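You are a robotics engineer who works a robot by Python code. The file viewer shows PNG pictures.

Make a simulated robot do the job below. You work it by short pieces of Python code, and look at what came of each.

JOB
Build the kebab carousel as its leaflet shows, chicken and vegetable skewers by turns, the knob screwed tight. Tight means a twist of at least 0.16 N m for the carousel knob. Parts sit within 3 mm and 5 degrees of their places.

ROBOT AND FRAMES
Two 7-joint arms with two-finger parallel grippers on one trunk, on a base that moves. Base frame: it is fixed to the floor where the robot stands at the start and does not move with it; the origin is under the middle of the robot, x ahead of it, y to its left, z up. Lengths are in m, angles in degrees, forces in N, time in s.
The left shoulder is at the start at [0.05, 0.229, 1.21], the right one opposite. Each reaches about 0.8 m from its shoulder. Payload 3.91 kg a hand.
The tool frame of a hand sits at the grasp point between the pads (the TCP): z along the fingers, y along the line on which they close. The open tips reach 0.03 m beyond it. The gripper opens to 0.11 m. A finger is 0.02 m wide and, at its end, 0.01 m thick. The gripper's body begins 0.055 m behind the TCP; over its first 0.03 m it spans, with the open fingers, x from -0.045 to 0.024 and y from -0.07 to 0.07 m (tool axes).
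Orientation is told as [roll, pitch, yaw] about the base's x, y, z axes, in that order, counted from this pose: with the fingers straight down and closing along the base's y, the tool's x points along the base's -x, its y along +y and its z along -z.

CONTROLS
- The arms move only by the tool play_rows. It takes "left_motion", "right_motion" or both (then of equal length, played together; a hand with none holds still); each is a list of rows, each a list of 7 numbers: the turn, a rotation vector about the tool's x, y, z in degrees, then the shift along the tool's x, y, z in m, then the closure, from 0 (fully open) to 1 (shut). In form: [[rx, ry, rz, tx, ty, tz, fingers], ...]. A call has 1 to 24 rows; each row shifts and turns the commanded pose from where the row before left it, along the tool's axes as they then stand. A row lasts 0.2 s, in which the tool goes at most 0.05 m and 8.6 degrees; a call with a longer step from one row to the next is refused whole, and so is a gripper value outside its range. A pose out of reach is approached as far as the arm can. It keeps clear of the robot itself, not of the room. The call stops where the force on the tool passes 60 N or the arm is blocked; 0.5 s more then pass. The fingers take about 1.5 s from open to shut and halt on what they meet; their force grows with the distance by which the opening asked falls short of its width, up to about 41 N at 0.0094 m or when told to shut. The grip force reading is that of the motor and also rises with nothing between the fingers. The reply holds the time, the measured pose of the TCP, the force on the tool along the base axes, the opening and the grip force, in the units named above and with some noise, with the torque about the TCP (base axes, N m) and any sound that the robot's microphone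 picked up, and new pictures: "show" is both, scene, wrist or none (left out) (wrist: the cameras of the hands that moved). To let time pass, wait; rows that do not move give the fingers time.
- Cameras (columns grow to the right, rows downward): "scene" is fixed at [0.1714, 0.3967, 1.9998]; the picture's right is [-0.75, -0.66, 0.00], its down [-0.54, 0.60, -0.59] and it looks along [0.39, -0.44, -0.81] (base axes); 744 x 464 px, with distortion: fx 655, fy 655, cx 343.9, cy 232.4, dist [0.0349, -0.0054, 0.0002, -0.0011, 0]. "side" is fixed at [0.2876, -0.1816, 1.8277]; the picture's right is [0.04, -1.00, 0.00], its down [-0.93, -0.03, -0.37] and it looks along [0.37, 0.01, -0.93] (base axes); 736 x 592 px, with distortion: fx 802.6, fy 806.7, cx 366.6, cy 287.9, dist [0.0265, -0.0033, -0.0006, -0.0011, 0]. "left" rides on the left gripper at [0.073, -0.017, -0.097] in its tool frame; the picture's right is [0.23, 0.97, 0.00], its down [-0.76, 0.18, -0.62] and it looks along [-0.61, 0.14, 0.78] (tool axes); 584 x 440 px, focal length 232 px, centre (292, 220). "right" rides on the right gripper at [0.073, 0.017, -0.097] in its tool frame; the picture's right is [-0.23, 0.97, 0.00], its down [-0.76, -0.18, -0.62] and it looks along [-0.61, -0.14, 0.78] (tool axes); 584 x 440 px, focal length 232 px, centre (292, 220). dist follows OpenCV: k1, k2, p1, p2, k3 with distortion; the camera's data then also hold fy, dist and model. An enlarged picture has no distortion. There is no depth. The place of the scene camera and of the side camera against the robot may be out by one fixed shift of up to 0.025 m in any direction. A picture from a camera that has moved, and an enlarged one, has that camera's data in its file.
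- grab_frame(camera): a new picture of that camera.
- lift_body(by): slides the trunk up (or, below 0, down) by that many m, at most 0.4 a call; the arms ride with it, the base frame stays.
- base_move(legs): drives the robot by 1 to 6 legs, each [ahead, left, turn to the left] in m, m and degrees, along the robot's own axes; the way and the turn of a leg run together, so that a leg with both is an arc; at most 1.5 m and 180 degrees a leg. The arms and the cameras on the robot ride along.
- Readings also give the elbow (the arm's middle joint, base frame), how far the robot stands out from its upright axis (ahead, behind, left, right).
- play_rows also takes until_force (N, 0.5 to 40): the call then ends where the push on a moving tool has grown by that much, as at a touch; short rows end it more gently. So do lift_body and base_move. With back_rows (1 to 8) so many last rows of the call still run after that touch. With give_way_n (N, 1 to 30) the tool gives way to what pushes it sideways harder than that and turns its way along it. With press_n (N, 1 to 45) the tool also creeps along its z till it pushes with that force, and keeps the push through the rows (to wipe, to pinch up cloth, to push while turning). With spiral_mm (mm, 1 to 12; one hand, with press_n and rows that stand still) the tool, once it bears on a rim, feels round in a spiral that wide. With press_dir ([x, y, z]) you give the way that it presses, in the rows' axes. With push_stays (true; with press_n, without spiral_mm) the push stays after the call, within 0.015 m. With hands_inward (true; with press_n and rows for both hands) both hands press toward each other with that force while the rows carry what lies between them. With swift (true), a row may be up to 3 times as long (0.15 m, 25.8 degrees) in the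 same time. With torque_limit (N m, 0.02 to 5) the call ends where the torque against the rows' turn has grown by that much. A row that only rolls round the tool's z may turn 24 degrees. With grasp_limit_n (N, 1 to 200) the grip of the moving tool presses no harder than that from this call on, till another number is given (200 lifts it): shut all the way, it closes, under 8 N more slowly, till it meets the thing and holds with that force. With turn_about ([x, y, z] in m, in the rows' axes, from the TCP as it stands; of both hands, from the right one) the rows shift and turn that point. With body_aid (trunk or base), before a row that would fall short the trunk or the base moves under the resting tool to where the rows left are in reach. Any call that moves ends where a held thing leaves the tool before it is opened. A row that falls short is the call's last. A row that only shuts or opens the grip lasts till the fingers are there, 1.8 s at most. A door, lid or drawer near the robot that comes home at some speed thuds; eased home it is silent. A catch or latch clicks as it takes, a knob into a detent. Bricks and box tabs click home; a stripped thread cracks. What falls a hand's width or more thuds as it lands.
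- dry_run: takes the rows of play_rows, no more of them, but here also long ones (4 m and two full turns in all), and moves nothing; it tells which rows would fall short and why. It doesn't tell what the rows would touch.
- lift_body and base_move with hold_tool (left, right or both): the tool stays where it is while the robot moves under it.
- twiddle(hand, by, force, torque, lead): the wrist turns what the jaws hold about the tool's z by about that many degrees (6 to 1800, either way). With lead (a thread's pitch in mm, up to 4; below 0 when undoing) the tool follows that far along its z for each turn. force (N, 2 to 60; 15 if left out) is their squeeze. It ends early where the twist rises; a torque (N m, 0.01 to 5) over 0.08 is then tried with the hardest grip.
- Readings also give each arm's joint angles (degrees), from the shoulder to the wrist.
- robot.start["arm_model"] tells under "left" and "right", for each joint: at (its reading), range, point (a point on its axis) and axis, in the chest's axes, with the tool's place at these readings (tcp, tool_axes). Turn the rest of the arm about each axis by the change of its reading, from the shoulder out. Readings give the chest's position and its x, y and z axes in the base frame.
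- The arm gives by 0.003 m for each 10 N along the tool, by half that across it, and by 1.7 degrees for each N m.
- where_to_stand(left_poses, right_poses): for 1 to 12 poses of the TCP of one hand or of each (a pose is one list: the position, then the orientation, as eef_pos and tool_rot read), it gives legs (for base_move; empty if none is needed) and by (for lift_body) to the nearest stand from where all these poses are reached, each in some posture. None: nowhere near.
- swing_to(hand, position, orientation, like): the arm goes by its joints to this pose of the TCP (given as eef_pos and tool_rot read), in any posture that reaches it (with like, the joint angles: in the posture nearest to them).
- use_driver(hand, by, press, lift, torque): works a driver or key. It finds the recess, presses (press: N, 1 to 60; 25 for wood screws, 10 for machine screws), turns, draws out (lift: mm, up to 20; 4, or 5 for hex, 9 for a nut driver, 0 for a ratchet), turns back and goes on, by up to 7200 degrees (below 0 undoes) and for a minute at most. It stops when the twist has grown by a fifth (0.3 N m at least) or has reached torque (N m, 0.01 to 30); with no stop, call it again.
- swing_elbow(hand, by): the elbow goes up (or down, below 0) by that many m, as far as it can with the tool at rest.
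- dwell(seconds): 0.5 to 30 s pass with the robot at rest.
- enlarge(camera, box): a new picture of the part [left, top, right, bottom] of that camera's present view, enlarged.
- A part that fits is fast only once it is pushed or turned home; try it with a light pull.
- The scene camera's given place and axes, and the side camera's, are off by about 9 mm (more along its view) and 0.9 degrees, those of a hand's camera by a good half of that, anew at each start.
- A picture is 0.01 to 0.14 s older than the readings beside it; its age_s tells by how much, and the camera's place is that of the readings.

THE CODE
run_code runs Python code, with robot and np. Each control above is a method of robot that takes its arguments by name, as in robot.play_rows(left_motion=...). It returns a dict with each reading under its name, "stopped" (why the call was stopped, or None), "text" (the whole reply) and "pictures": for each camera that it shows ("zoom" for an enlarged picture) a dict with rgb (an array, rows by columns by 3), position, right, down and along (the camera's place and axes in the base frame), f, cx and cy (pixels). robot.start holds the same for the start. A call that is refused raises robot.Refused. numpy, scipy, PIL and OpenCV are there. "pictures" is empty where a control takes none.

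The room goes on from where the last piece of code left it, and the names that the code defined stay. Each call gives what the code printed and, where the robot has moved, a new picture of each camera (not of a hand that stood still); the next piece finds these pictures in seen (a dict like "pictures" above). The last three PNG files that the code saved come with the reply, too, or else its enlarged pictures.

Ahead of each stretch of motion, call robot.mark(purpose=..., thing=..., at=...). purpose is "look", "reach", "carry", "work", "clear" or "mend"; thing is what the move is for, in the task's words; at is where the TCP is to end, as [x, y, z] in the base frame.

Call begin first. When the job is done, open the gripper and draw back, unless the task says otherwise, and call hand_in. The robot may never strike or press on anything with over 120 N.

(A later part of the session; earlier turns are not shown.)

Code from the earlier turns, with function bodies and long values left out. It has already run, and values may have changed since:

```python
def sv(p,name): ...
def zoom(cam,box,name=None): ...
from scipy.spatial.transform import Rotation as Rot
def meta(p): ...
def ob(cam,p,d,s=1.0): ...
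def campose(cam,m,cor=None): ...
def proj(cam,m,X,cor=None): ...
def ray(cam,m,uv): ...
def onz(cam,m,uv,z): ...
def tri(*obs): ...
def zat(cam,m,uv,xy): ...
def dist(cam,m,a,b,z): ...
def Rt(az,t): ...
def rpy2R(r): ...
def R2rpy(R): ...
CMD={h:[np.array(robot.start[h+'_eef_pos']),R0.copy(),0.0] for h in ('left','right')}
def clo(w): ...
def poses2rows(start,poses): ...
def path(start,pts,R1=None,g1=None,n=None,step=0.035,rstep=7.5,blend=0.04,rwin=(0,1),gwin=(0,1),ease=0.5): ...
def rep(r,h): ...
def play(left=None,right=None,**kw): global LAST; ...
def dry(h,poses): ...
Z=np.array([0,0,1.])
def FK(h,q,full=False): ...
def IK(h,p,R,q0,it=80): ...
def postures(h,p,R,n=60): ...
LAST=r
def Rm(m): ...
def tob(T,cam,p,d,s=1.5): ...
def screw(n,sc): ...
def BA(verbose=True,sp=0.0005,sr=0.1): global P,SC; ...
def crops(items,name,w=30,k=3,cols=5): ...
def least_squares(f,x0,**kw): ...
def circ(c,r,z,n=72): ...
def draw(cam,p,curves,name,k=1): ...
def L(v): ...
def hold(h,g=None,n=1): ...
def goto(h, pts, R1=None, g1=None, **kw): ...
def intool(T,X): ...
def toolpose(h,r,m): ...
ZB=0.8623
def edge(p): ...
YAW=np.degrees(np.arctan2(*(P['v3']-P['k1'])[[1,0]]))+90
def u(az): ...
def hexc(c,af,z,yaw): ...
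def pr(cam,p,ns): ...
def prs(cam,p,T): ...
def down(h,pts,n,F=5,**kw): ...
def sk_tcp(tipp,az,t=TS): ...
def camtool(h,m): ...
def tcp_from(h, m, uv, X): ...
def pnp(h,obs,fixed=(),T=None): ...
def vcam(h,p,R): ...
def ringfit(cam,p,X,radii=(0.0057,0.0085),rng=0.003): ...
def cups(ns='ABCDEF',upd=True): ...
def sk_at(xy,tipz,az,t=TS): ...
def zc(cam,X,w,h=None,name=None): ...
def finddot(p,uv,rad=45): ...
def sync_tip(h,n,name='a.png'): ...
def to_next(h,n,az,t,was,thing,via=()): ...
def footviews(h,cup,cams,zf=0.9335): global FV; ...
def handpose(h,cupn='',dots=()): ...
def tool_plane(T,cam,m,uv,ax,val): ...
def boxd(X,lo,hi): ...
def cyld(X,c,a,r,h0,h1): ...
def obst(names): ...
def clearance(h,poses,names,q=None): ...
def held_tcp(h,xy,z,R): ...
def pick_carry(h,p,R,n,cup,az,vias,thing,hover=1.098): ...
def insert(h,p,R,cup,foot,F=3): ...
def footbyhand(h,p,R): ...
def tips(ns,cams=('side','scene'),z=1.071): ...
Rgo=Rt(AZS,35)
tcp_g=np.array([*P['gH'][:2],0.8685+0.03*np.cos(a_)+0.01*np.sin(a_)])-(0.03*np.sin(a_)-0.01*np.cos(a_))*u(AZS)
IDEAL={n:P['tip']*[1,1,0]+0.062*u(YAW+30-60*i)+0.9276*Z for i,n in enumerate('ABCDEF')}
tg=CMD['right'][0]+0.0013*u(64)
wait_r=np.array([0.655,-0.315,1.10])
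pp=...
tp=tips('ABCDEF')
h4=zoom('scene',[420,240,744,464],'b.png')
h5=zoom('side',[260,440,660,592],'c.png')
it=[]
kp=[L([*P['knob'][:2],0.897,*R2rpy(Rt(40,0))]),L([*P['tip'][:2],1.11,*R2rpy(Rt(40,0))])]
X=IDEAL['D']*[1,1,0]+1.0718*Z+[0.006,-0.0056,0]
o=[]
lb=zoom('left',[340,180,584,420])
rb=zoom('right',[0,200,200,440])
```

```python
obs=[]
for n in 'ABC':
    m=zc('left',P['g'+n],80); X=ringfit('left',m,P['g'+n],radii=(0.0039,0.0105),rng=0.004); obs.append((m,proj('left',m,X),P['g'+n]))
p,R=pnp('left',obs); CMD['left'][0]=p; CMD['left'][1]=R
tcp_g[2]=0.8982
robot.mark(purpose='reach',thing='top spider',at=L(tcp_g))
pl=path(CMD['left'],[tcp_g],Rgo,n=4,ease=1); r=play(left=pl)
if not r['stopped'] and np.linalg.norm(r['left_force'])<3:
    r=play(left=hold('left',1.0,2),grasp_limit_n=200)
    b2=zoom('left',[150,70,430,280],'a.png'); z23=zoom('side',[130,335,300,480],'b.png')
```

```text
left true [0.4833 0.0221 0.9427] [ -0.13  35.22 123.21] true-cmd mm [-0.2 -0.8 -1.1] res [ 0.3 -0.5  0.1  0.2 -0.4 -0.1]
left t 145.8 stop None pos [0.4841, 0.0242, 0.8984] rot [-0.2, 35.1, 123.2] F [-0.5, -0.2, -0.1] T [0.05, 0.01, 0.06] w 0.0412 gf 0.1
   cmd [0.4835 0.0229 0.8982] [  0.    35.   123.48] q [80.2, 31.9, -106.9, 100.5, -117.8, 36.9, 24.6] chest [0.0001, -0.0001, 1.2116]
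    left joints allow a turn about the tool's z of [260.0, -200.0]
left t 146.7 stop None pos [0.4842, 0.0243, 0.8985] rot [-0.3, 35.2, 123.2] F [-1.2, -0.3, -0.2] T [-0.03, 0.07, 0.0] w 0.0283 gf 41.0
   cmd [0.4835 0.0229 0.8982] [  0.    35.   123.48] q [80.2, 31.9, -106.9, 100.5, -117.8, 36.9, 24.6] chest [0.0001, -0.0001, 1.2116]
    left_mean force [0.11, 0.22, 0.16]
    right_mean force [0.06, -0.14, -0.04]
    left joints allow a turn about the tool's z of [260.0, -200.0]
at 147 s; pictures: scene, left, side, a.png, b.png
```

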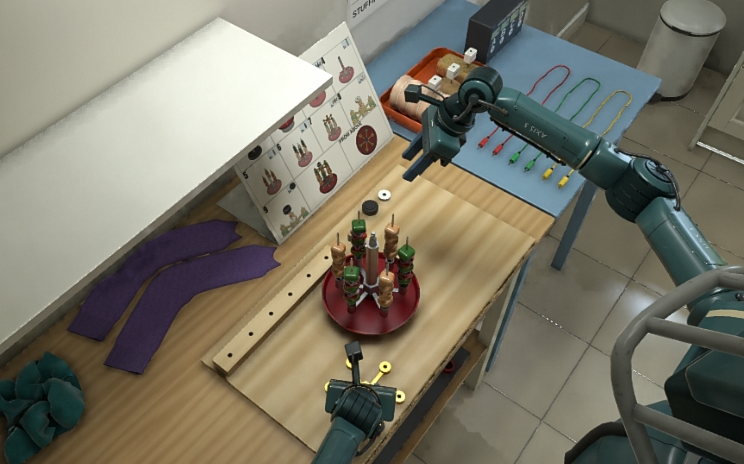

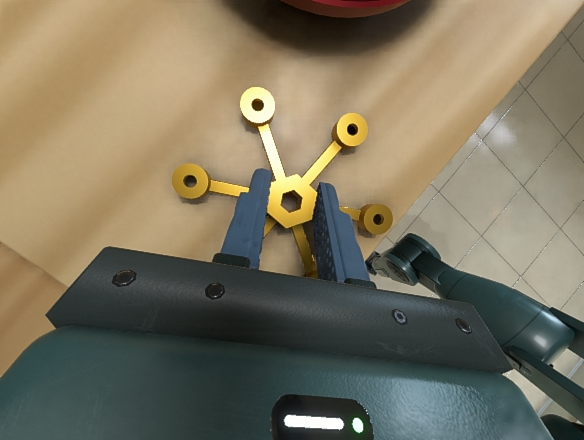

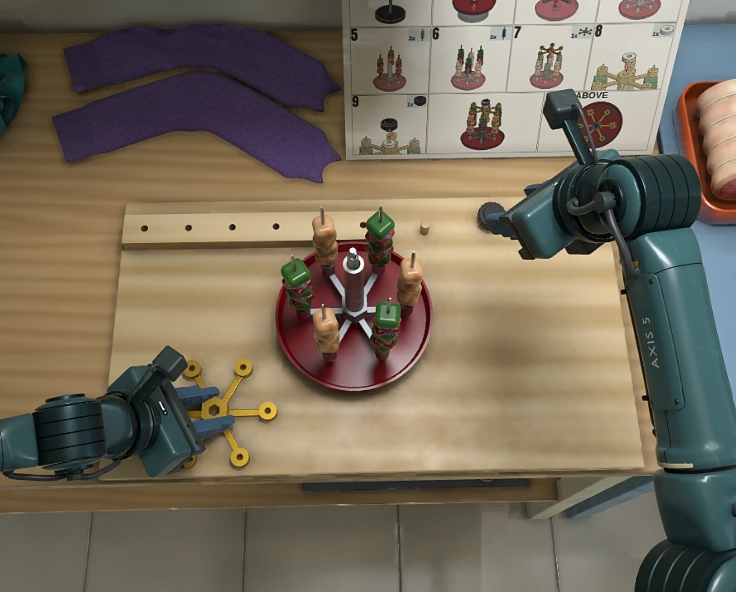

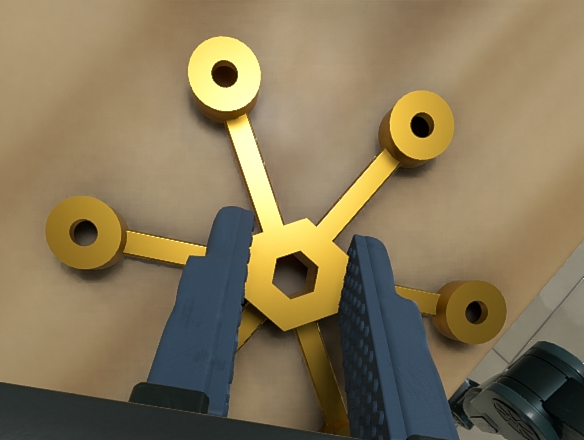

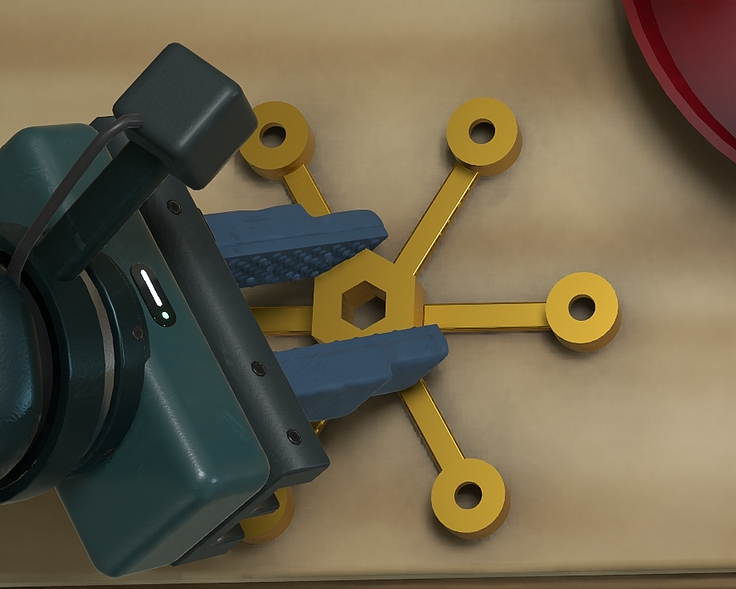

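```python
def Rz(a): return Rot.from_euler('z',a,degrees=True).as_matrix()
relg=tcp_g-P['gH']; A0=3.3
hubtop=P['tip']+(0.0204+0.005)*Z; tgt=hubtop+Rz(A0)@relg
robot.mark(purpose='carry',thing='top spider',at=L([tgt[0],tgt[1],1.0822]))
p0=CMD['left'][0]
pl=path(CMD['left'],[[p0[0]+0.008,p0[1]-0.01,tgt[2]+0.022],tgt+0.014*Z,tgt],Rz(A0)@Rgo,blend=0.05,step=0.028,ease=0.9,rwin=(0.3,0.9))
rr=dry('left',pl); print(len(pl)); r=play(left=pl+pl[-1:] if len(pl)<24 else pl)
def goldrings(hub,yaw): return {n:hub+0.062*u(yaw+30-60*i)-0.0084*Z for i,n in enumerate('ABCDEF')}
G=goldrings(hubtop,YAW+A0); cs=[circ(G[n],0.0105,G[n][2]) for n in G]+[hexc(hubtop,0.0126,hubtop[2],YAW+A0)]
z24=zoom('side',[270,170,450,320]); draw('side',z24,cs,'a.png')
s16=zoom('scene',[325,185,430,280]); draw('scene',s16,cs,'b.png'); b3=zoom('left',[150,70,430,280],'c.png')
```

```text
every row is in reach
22
left t 151.6 stop None pos [0.6059, -0.1355, 1.1216] rot [0.0, 35.2, 126.6] F [-0.9, -0.5, -1.7] T [0.05, 0.0, 0.0] w 0.0283 gf 40.8
   cmd [ 0.606  -0.1369  1.1212] [  0.    35.   126.78] q [98.1, -3.9, -91.2, 51.3, -83.9, 58.5, 2.3] chest [0.0003, -0.0002, 1.2119]
    left joints allow a turn about the tool's z of [170.0, -170.0]
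at 152 s; pictures: scene, left, side, a.png, b.png, c.png
```

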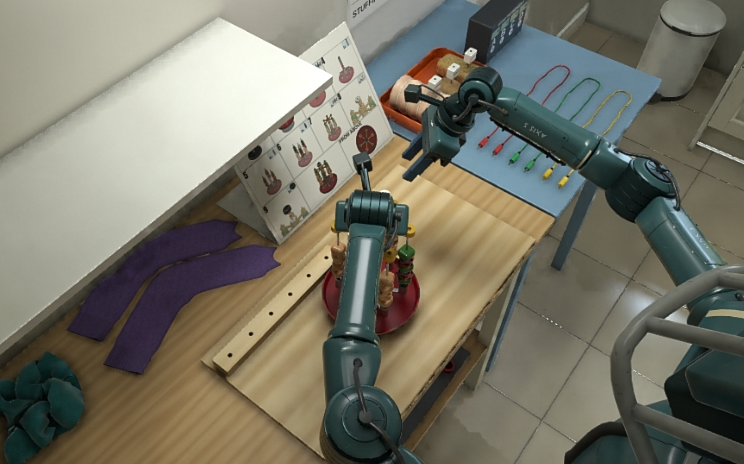

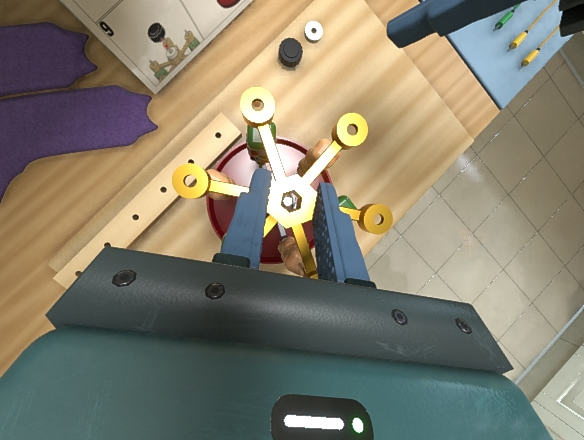

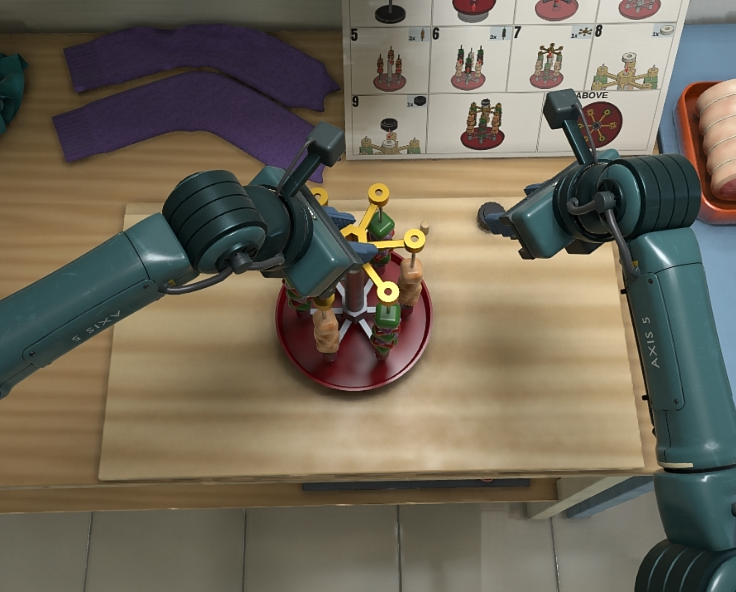

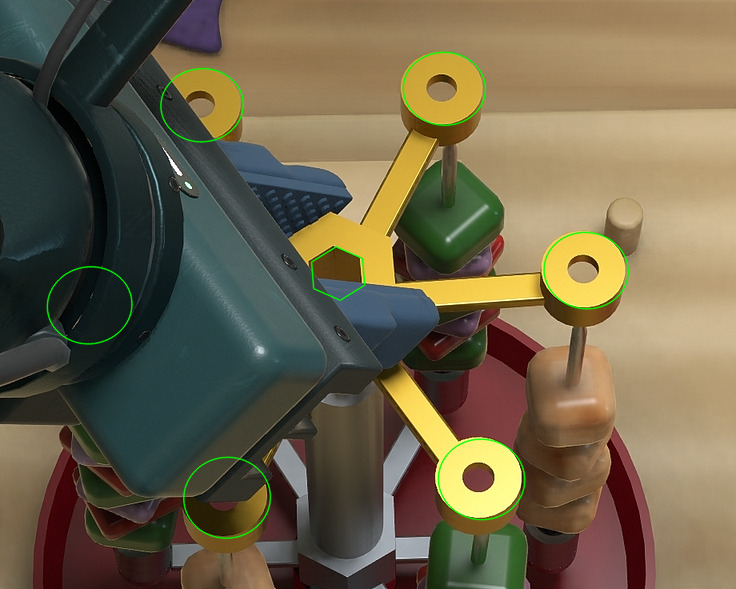

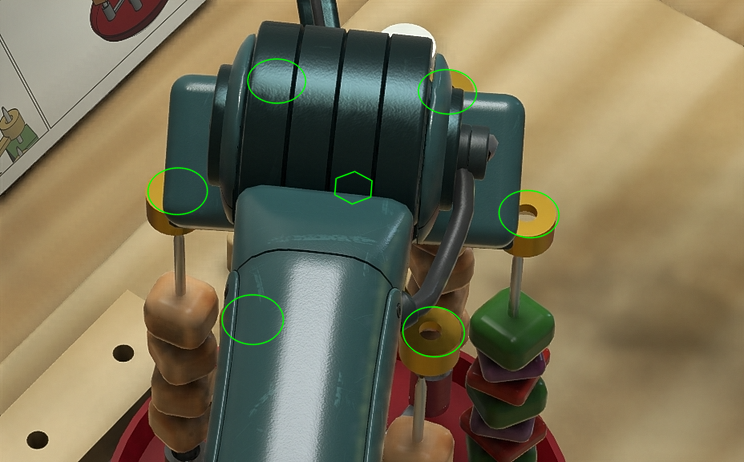

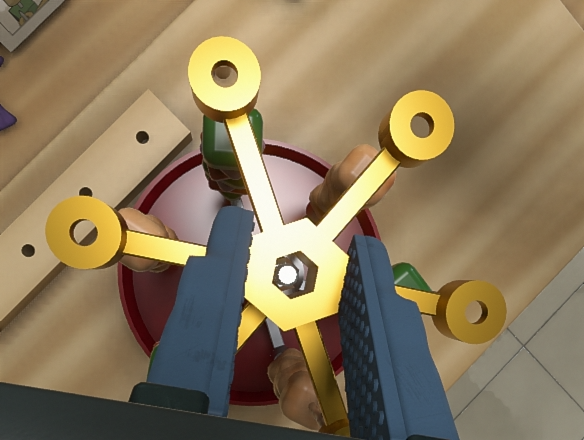

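```python
e=np.array([-0.0003,-0.0004,0])
sched=[(0.004,3.3),(0.009,3.3),(0.013,3.3),(0.016,3.3),(0.018,3.0),(0.0195,2.3),(0.021,1.5),(0.0225,0.9),(0.025,0.5),(0.029,0.5),(0.033,0.5),(0.036,0.5),(0.038,0.5),(0.040,0.5),(0.042,0.5),(0.044,0.5),(0.045,0.5)]
pl=[[hubtop+e-dz*Z+Rz(a)@relg,Rz(a)@Rgo,1.0] for dz,a in sched]
r=play(left=pl,until_force=4)
hub2=P['tip']*[1,1,0]+1.0667*Z
G=goldrings(hub2,YAW); cs=[circ(G[n],0.0105,G[n][2]) for n in G]
z24=zoom('side',[270,180,450,330]); draw('side',z24,cs,'a.png')
s16=zoom('scene',[325,195,430,290]); draw('scene',s16,cs,'b.png'); b3=zoom('left',[150,70,430,280],'c.png')
```

```text
left t 155.4 stop stopped in row 16 (left hand): the force on the tool changed by as much as was asked; the commanded pose now lies on the row's line, as far along as the tool got pos [0.6057, -0.135, 1.0824] rot [0.1, 35.1, 123.9] F [-0.6, 0.7, 0.0] T [0.02, -0.02, -0.01] w 0.0283 gf 41.0
   cmd [ 0.6057 -0.135   1.0824] [  0.1  35.1 123.9] q [94.0, -3.7, -92.1, 51.4, -84.8, 55.6, -1.1] chest [0.0001, -0.0001, 1.2119]
    left joints allow a turn about the tool's z of [170.0, -170.0]
    stopped in row 16 (left hand) the force on the tool changed by as much as was asked; the commanded pose now lies on the row's line, as far along as the tool got
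at 155 s; pictures: scene, left, side, a.png, b.png, c.png
```

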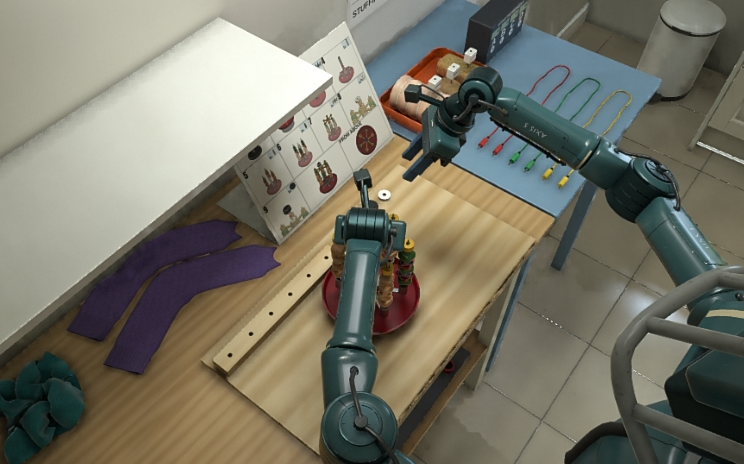

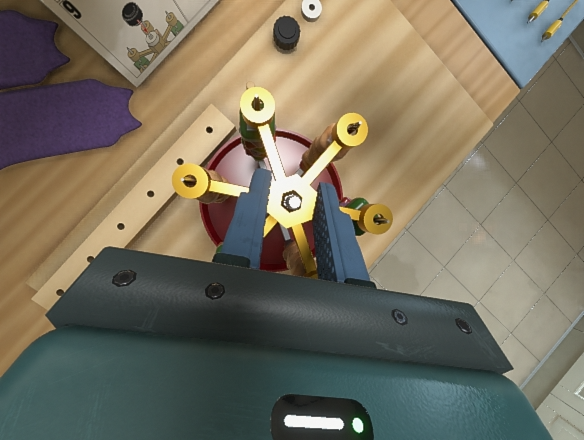

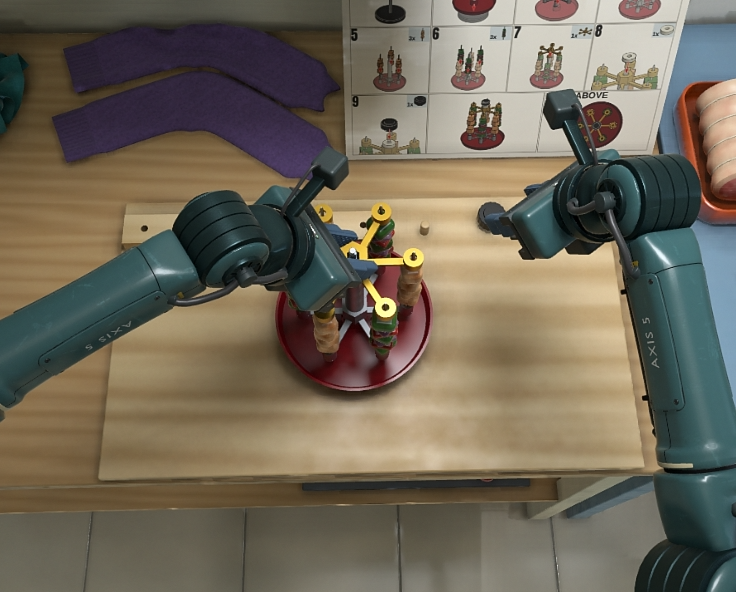

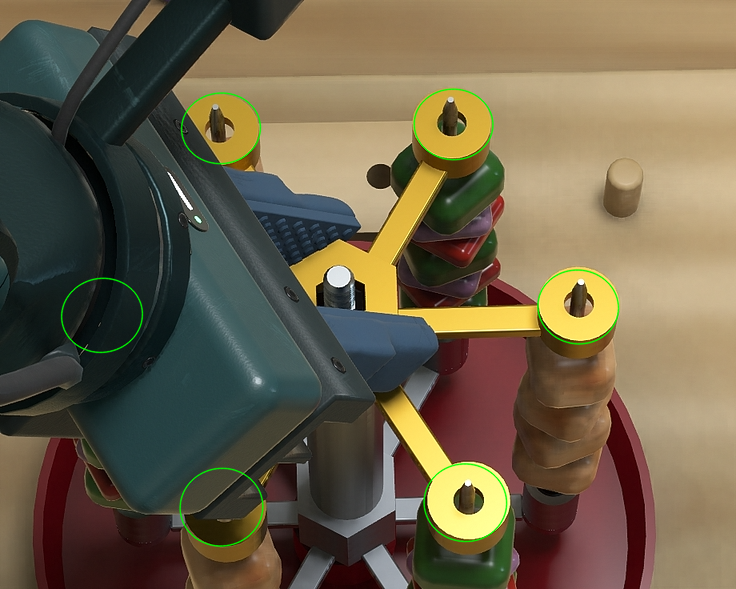

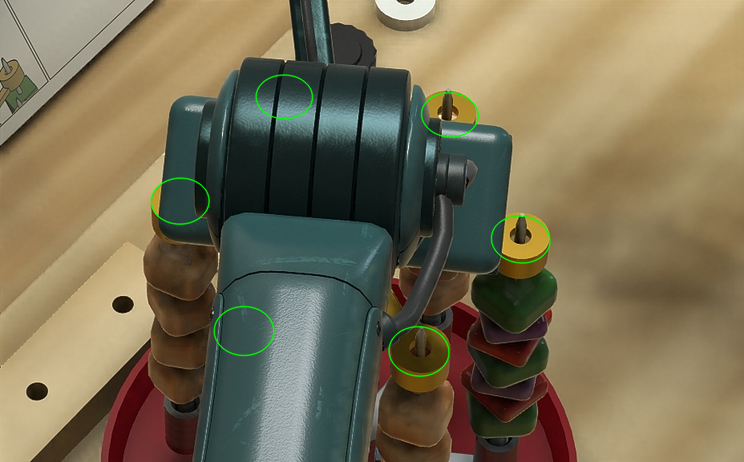

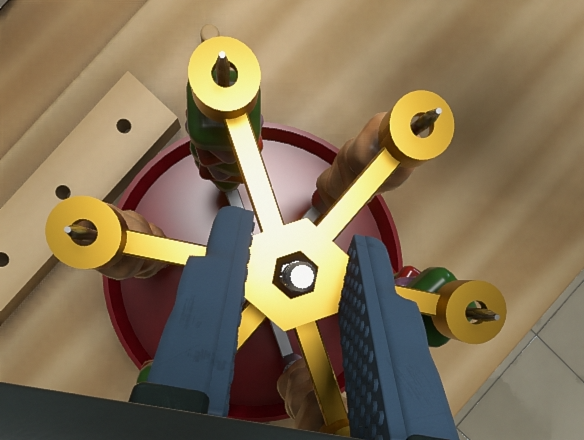

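```python
wait_l=np.array([0.565,0.06,1.13]); p0=CMD['left'][0]
o=hold('left',clo(0.042))
pl=o+path(o[0],[p0+0.06*Z,wait_l],Rt(-56,48),blend=0.025,rwin=(0.3,1),ease=1,step=0.04)
rr=dry('left',pl); robot.mark(purpose='clear',thing='top spider',at=L(wait_l)); play(left=pl)
z24=zoom('side',[270,180,450,330]); draw('side',z24,cs,'a.png')
s16=zoom('scene',[320,200,425,310]); draw('scene',s16,cs,'b.png',2)
CH=np.array(LAST['chest position'])
for fwd in (0.14,0.16,0.18):
    CH=np.array(LAST['chest position'])+[fwd,0,0]
    for X in ([*P['wash'][:2],0.893],[*P['knob'][:2],0.897],[*P['tip'][:2],1.11]):
        q=IK('right',np.array(X),Rt(65,0),LAST['right_joint angles']); print(fwd,None if q is None else q.round(0))
CH=np.array(LAST['chest position'])
```

```text
every row is in reach
left t 158.1 stop None pos [0.565, 0.0596, 1.1308] rot [-0.4, 47.9, 124.0] F [-0.1, 0.8, -0.4] T [0.04, 0.0, -0.03] w 0.0415 gf 0.1
   cmd [0.565 0.06  1.13 ] [  0.  48. 124.] q [93.6, 39.6, -86.8, 95.3, -86.9, 47.4, 0.0] chest [0.0001, 0.0, 1.2119]
    left joints allow a turn about the tool's z of [170.0, -170.0]
0.14 [  74.   26.  -76.   25. -102.   80.  -66.]
0.14 [  74.   27.  -77.   39. -103.   82.  -54.]
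0.14 [ 88.  34. -71.  96. -90. 108.  -3.]
0.16 [  72.   34.  -76.   41. -102.   81.  -58.]
0.16 [  72.   33.  -77.   50. -103.   82.  -49.]
0.16 [ 88.  36. -71. 101. -89. 108.   0.]
0.18 [  70.   39.  -76.   52. -103.   82.  -53.]
0.18 [  70.   38.  -77.   59. -104.   83.  -44.]
0.18 [ 87.  37. -70. 106. -87. 108.   3.]
at 158 s; pictures: scene, left, side, a.png, b.png
```

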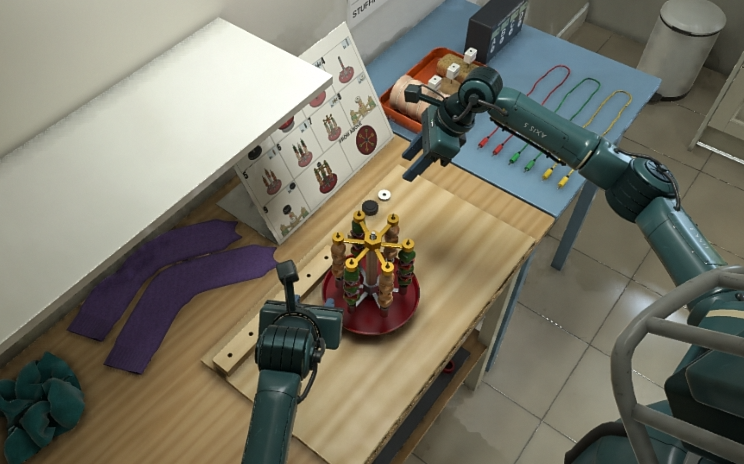

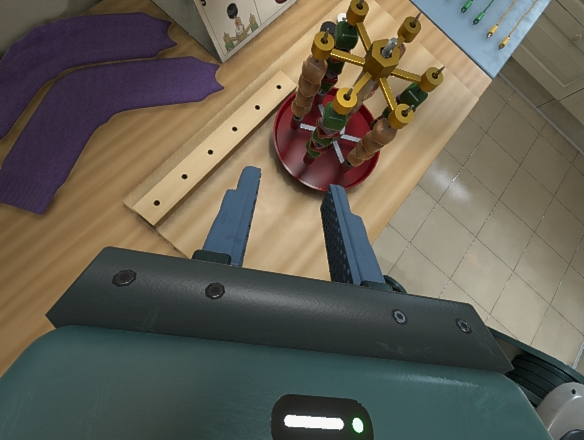

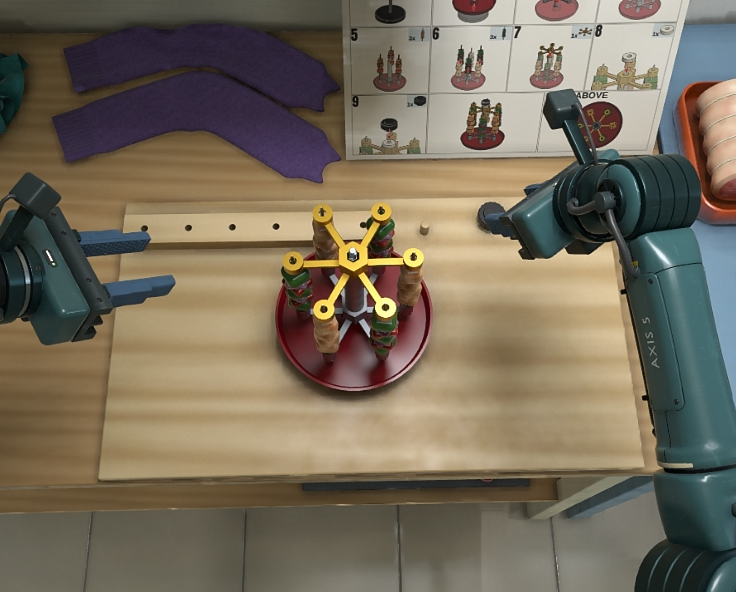

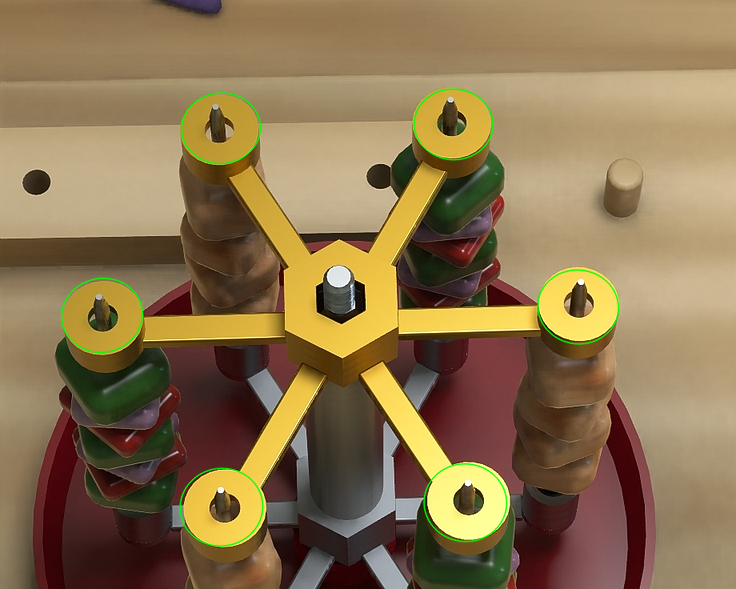

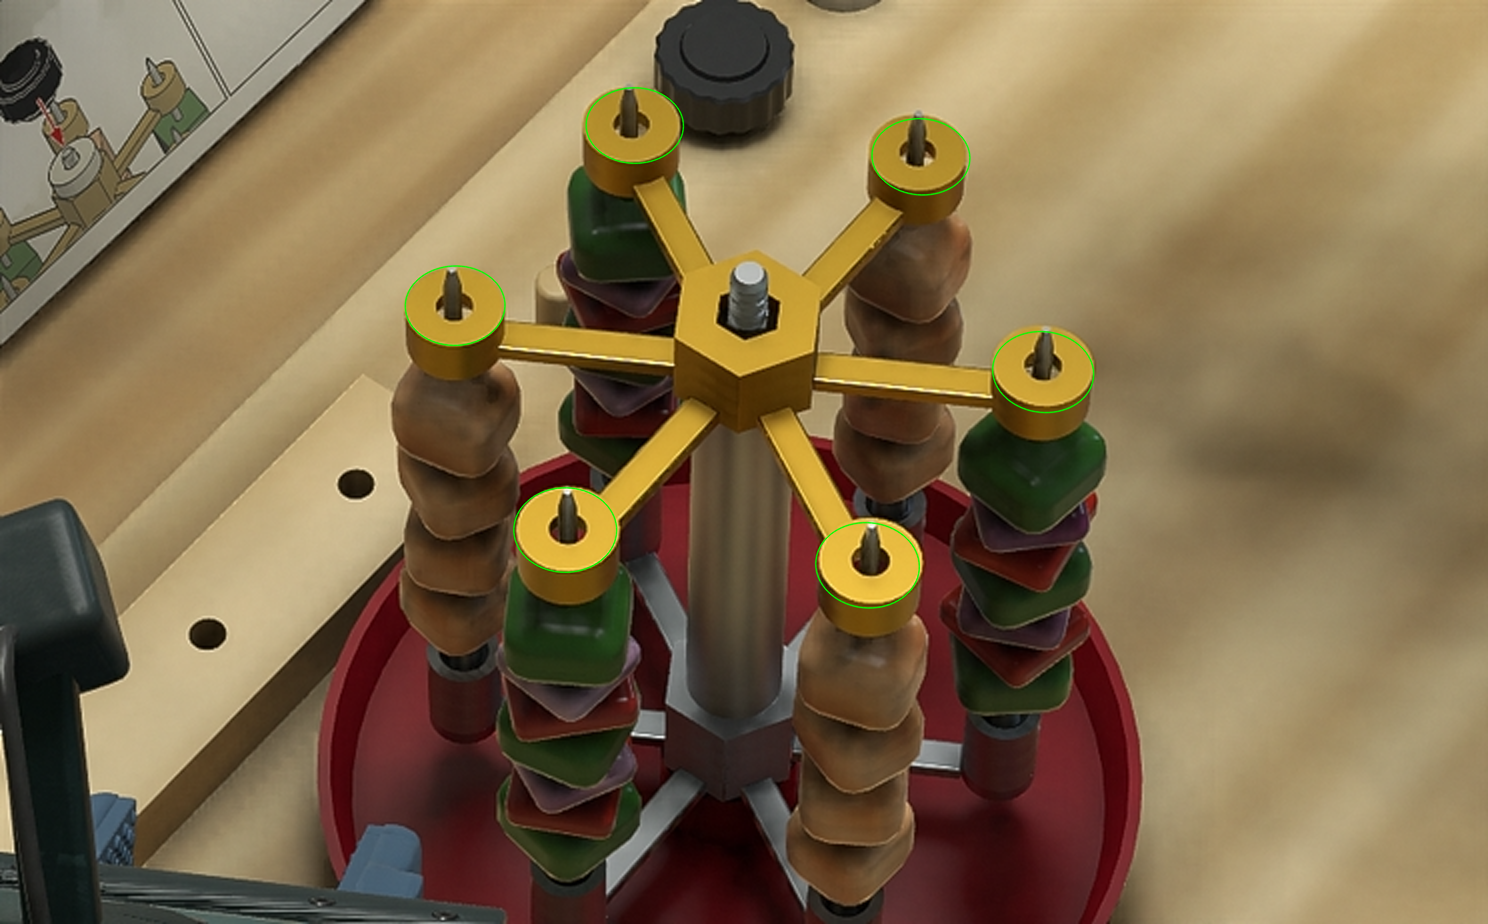

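```python
Rv=Rt(65,0); tcp_w=np.array([*P['wash'][:2],ZB+0.0308])
robot.mark(purpose='reach',thing='washer',at=L(tcp_w))
r=robot.base_move(legs=[[0.16,0,0]],hold_tool='both'); LAST=r; print(r['text'])
```

```text
t: 164.7
left_eef_pos: [0.5658, 0.0593, 1.1306]
left_tool_rot: [-0.2, 47.7, 124.0]
left_force: [-0.6, -0.1, -0.1]
left_ft_torque: [0.0, 0.01, 0.0]
left_grip_width: 0.0415
left_finger_force: 0.0
left_joint angles: [98.2, 52.2, -89.2, 128.8, -102.2, 48.7, 28.4]
left_elbow: [0.3996, 0.4624, 1.2409]
right_eef_pos: [0.6562, -0.3142, 1.1008]
right_tool_rot: [0.3, 29.7, -139.9]
right_force: [-1.1, 0.2, 0.5]
right_ft_torque: [0.03, -0.03, 0.01]
right_grip_width: 0.0431
right_finger_force: 0.1
right_joint angles: [73.3, 67.5, -59.3, 101.3, -89.4, 76.6, -8.3]
right_elbow: [0.3259, -0.5108, 1.1834]
trunk travel left (down, up): [-0.432, 0.071]
robot x, y, heading: [0.1457, -0.0011, 0.0]
stands out: [0.549, 0.295, 0.521, 0.576]
chest position: [0.1443, 0.0012, 1.2128]
chest axes: [[1.0, 0.0, 0.0], [0.0, 1.0, 0.0], [0.0, 0.0, 1.0]]
stops so far: 1
stopped in leg 1: the robot was blocked (the scanner: something stands in the base's way); the commanded pose is now the measured one
at 165 s; pictures: scene, side
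```

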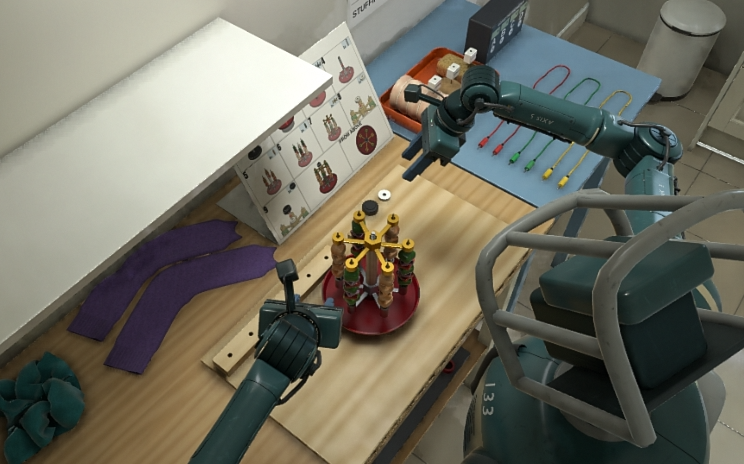

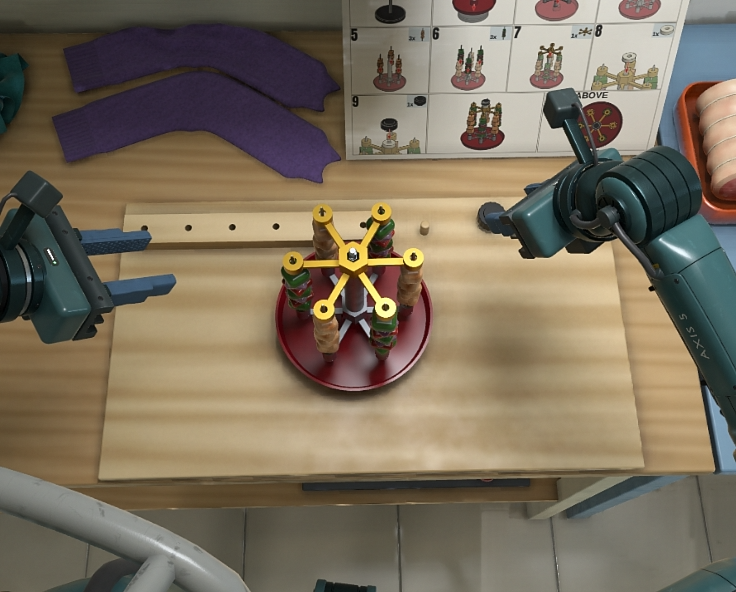

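```python
CH=np.array(LAST['chest position'])
for h in ('left','right'): CMD[h][0]=np.array(LAST[h+'_eef_pos']); CMD[h][1]=rpy2R(LAST[h+'_tool_rot'])
zs=zoom('side',[270,180,450,330]); ss=zoom('scene',[320,200,425,310])
def measure_gold():
    zs=zoom('side',[270,180,450,330]); ss=zoom('scene',[320,200,425,310])
    for n in 'ABCDEF':
        a=ringfit('side',zs,G[n],radii=(0.0039,0.0105)); b_=ringfit('scene',ss,G[n],radii=(0.0039,0.0105))
        P['G'+n]=tri(('side',zs,proj('side',zs,a)),('scene',ss,proj('scene',ss,b_))); print(n,P['G'+n],((P['G'+n]-G[n])*1e3).round(1))
measure_gold()
def handpose2(h,names):
    obs=[]
    for n in names:
        rad={'wash':(0.0045,0.014),'tip':(0.003,),'knob':(0.0108,)}.get(n,(0.0039,0.0105))
        m=zc(h,P[n],110); X=ringfit(h,m,P[n],radii=rad,rng=0.005); obs.append((m,proj(h,m,X),P[n]))
    crops([o[:2] for o in obs],'hp.png',w=100,k=1,cols=len(obs)); return pnp(h,obs)
p,R=handpose2('right',['wash','GB','GC']); CMD['right'][0]=p; CMD['right'][1]=R
Rv=Rt(60,0); pre=tcp_w+0.025*Z
pp=path(CMD['right'],[pre+0.05*Z,pre],Rv,clo(0.042),blend=0.04,ease=1,step=0.036,rwin=(0,0.85))
tcp_k=np.array([*P['knob'][:2],ZB+0.034])
dry('right',pp+[[tcp_w,Rv,0.6],[P['tip']+0.06*Z,Rv,0.6],[P['tip']+0.015*Z,Rv,0.6],[tcp_k,Rv,0.6]]);
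```

```text
A [ 0.6628 -0.1096  1.0585] [-0.3  0.3  0.2]
B [ 0.6672 -0.1714  1.0586] [0.3 0.4 0.3]
C [ 0.6161 -0.2062  1.0586] [ 0.9 -0.2  0.3]
D [ 0.5602 -0.1792  1.059 ] [ 0.5 -0.8  0.7]
E [ 0.5557 -0.1173  1.059 ] [-0.3 -0.9  0.7]
F [ 0.6069 -0.0825  1.0589] [-0.8 -0.3  0.6]
right true [ 0.6559 -0.3146  1.1005] [   0.35   29.69 -139.93] true-cmd mm [-0.3 -0.4 -0.3] res [ 0.4  0.5  0.   0.2  0.4 -0.6]
every row is in reach
at 165 s; pictures: scene, side, hp.png
```

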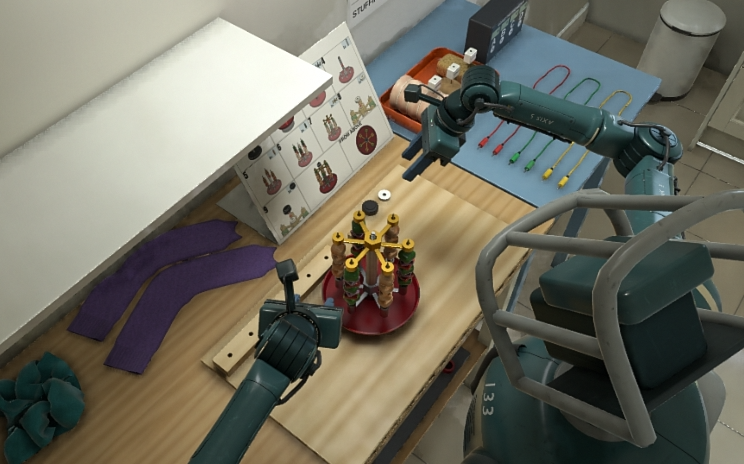

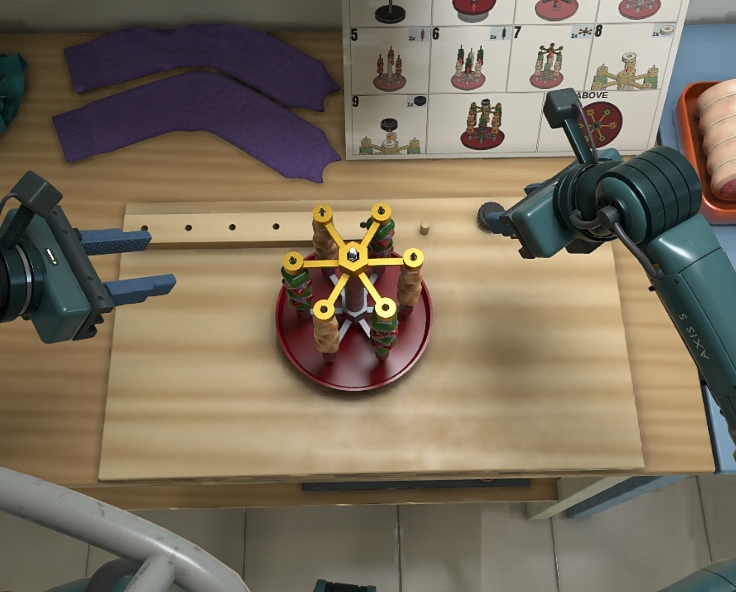

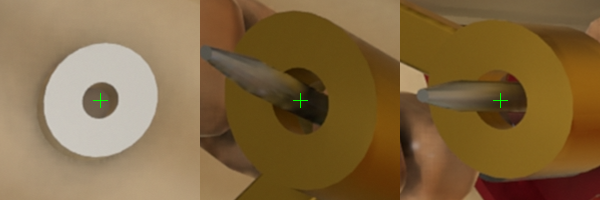

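```python
robot.mark(purpose='reach',thing='washer',at=L(tcp_w))
play(right=pp+pp[-1:])
p,R=handpose2('right',['wash','knob'])
w0=zoom('right',[220,60,400,230],'a.png')
```

```text
right t 167.1 stop None pos [0.7643, -0.3702, 0.919] rot [0.0, 0.2, -120.0] F [-0.5, 0.0, -0.7] T [0.01, 0.0, -0.02] w 0.0431 gf 0.1
   cmd [ 0.7631 -0.37    0.9181] [  -0.   -0. -120.] q [75.0, 30.6, -74.6, 35.3, -103.5, 83.6, -56.3] chest [0.1443, 0.0012, 1.2128]
    right joints allow a turn about the tool's z of [230.0, -110.0]
    stops so far 1
right true [ 0.7626 -0.3711  0.919 ] [   0.08    0.27 -119.97] true-cmd mm [-0.6 -1.1  0.9] res [-0.2 -0.3 -0.1  1. ]
at 167 s; pictures: scene, right, side, hp.png, a.png
```

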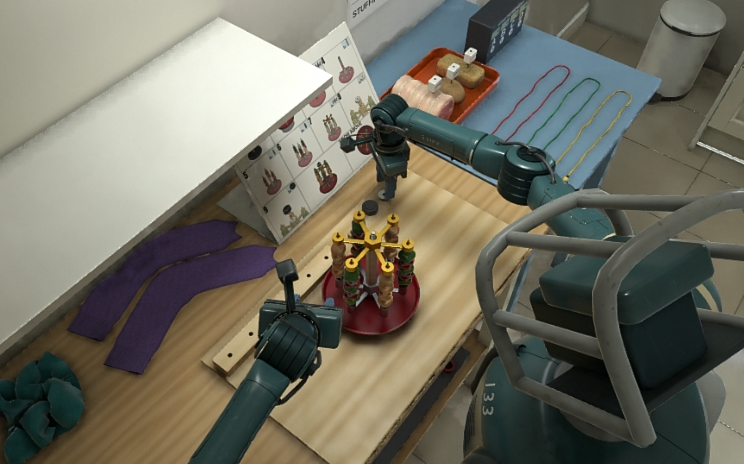

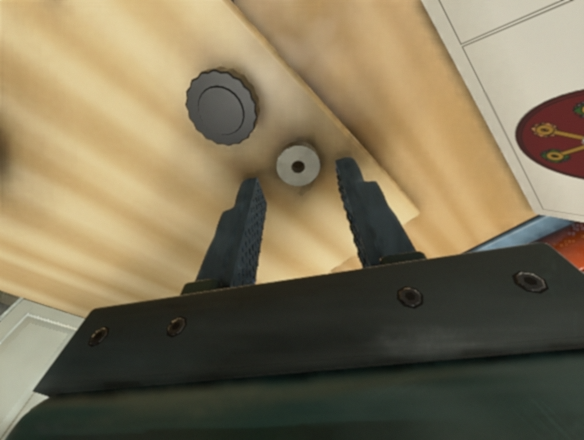

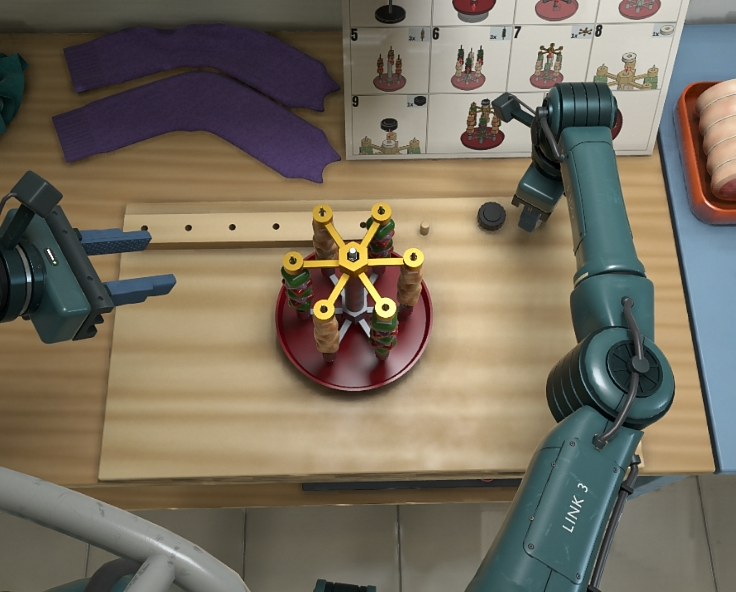

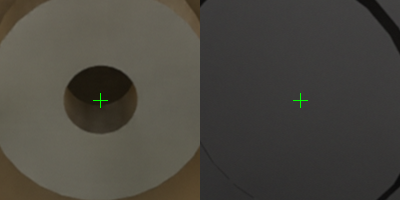

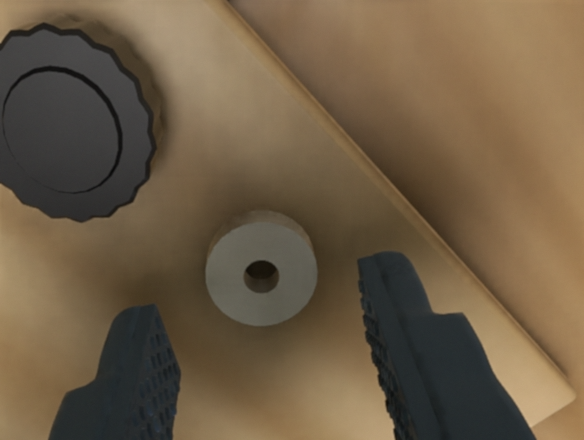

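```python
CMD['right'][0]=p; CMD['right'][1]=R
zs_=[0.914,0.909,0.904,0.899,0.896,0.8945,0.893,0.892,0.891,0.890,0.889,0.888,0.887]
pp=[[np.array([*tcp_w[:2],z]),Rv,clo(0.042)] for z in zs_]; pp.append([pp[-1][0]+0.0008*Z,Rv,clo(0.042)])
r=play(right=pp,until_force=2.5,back_rows=1)
p,R=handpose2('right',['wash','knob']); CMD['right'][0]=p; CMD['right'][1]=R
if np.linalg.norm((p-tcp_w)[:2])<0.002 and p[2]<0.8945:
    r=play(right=hold('right',1.0,3),grasp_limit_n=20)
w1=zoom('right',[250,130,350,220],'a.png')
```

```text
right t 170.0 stop None pos [0.7632, -0.3679, 0.8918] rot [0.0, -0.3, -120.0] F [-0.2, 0.2, -0.3] T [-0.02, 0.02, 0.0] w 0.0431 gf 0.0
   cmd [ 0.7631 -0.37    0.8878] [   0.    0. -120.] q [73.2, 27.6, -75.0, 29.9, -103.7, 80.8, -58.5] chest [0.1443, 0.0012, 1.2128]
    right joints allow a turn about the tool's z of [230.0, -110.0]
    a touch in row 11; it went on from row 14 
    stops so far 1
right true [ 0.7629 -0.3693  0.8921] [   0.05   -0.25 -119.99] true-cmd mm [-0.2  0.7  4.3] res [ 0.  -0.4  0.1  1.1]
right t 171.6 stop None pos [0.7632, -0.3684, 0.8921] rot [0.0, -0.3, -120.0] F [0.8, -1.0, -0.4] T [-0.01, -0.04, -0.02] w 0.0272 gf 19.2
   cmd [ 0.7629 -0.3693  0.8921] [   0.05   -0.25 -119.99] q [73.3, 27.7, -75.0, 30.1, -103.7, 80.9, -58.4] chest [0.1443, 0.0012, 1.2128]
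    left_mean force [0.25, -0.17, 0.11]
    right_mean force [-0.14, -0.03, 0.09]
    right joints allow a turn about the tool's z of [230.0, -110.0]
    stops so far 1
at 172 s; pictures: scene, right, side, hp.png, a.png
```

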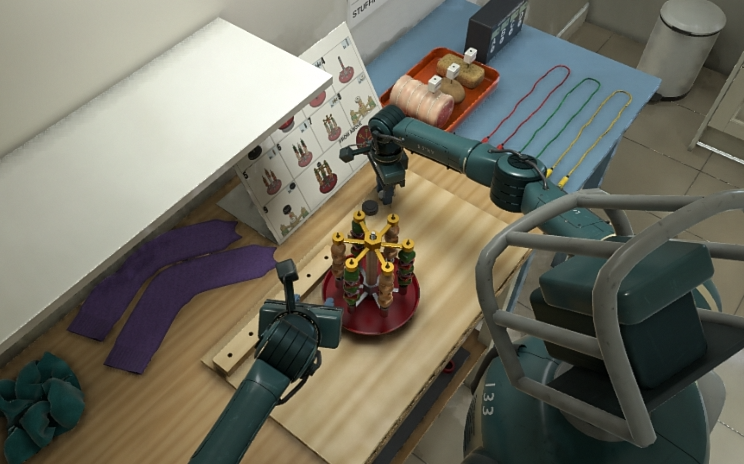

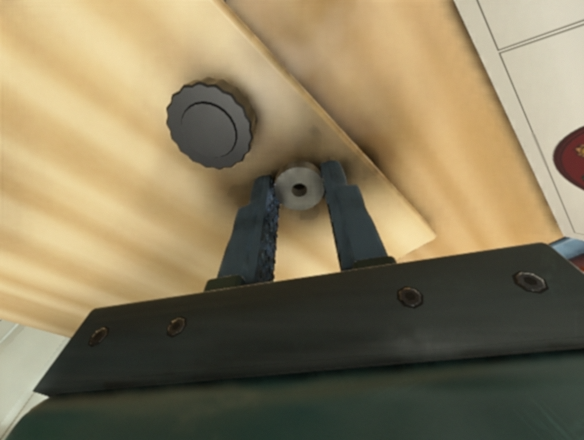

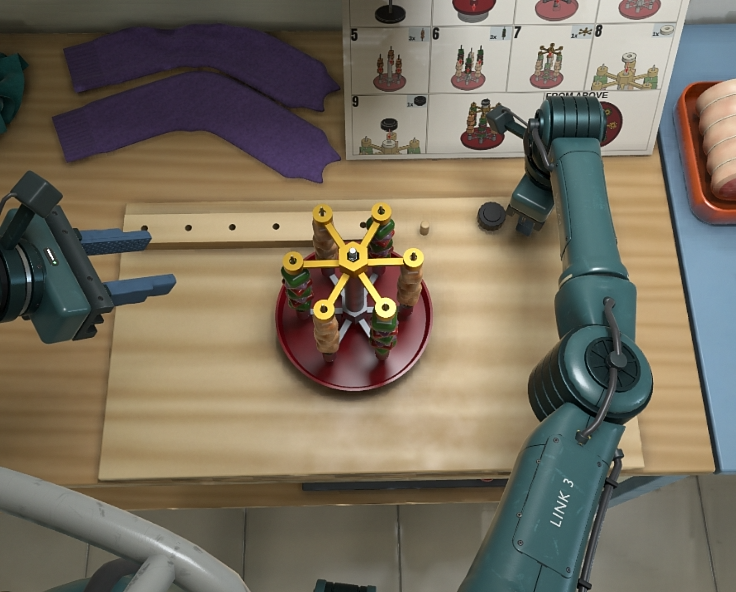

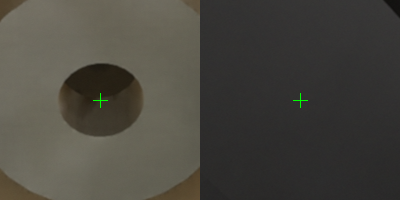

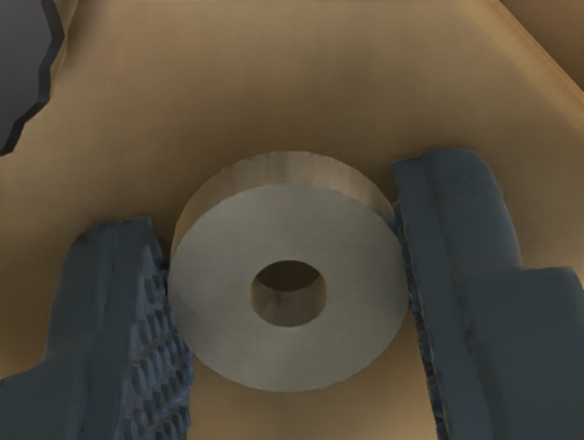

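```python
pc,Rc=camtool('right',w1); X=ringfit('right',w1,P['wash']+pc-p,radii=(0.0045,0.014)); WT=Rc.T@(X-pc); print('washer in tool',WT)
Rw_=rpy2R([0,-0.2,-120])
tgt=P['tip']+0.012*Z-Rw_@WT; p0=CMD['right'][0]
robot.mark(purpose='carry',thing='washer',at=L(tgt-0.0175*Z))
pp=path(CMD['right'],[p0+0.05*Z,[0.67,-0.31,1.135],tgt+0.018*Z,tgt],Rw_,blend=0.05,step=0.032,ease=0.9)
clearance('right',pp[:-4],['tip','CA','CB','CC','CD']); rr=dry('right',pp); print(len(pp))
play(right=pp+pp[-1:] if len(pp)<24 else pp)
top=P['tip']+0.012*Z; cs=[circ(top,0.014,top[2]),circ(top,0.0045,top[2]),circ(top,0.014,top[2]-0.008)]
s17=zc('scene',P['tip'],50); draw('scene',s17,cs,'a.png'); z25=zc('side',P['tip'],70); draw('side',z25,cs,'b.png'); w2=zoom('right',[250,130,350,220],'c.png')
```

```text
washer in tool [-0.0004 -0.0002  0.0217]
{'body': (0.103, 'CC', 8), 'motor': (0.106, 'tip', 16), 'fing': (0.024, 'tip', 16), 'flange': (0.145, 'CC', 7), 'cam': (0.146, 'CB', 8), 'wrist': (0.148, 'CB', 0), 'fore': (0.118, 'CC', 0)} q [ 89.  37. -68.  94. -90. 111.  -3.]
every row is in reach
21
right t 176.2 stop None pos [0.613, -0.1439, 1.115] rot [-0.1, -0.3, -120.0] F [-0.1, -0.1, -0.5] T [0.02, -0.03, 0.03] w 0.0272 gf 18.1
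   cmd [ 0.6118 -0.1439  1.114 ] [   0.    -0.2 -120. ] q [98.5, 35.6, -84.5, 96.4, -81.8, 99.9, 1.8] chest [0.1443, 0.0012, 1.2126]
    right joints allow a turn about the tool's z of [170.0, -170.0]
    stops so far 1
at 176 s; pictures: scene, right, side, a.png, b.png, c.png
```

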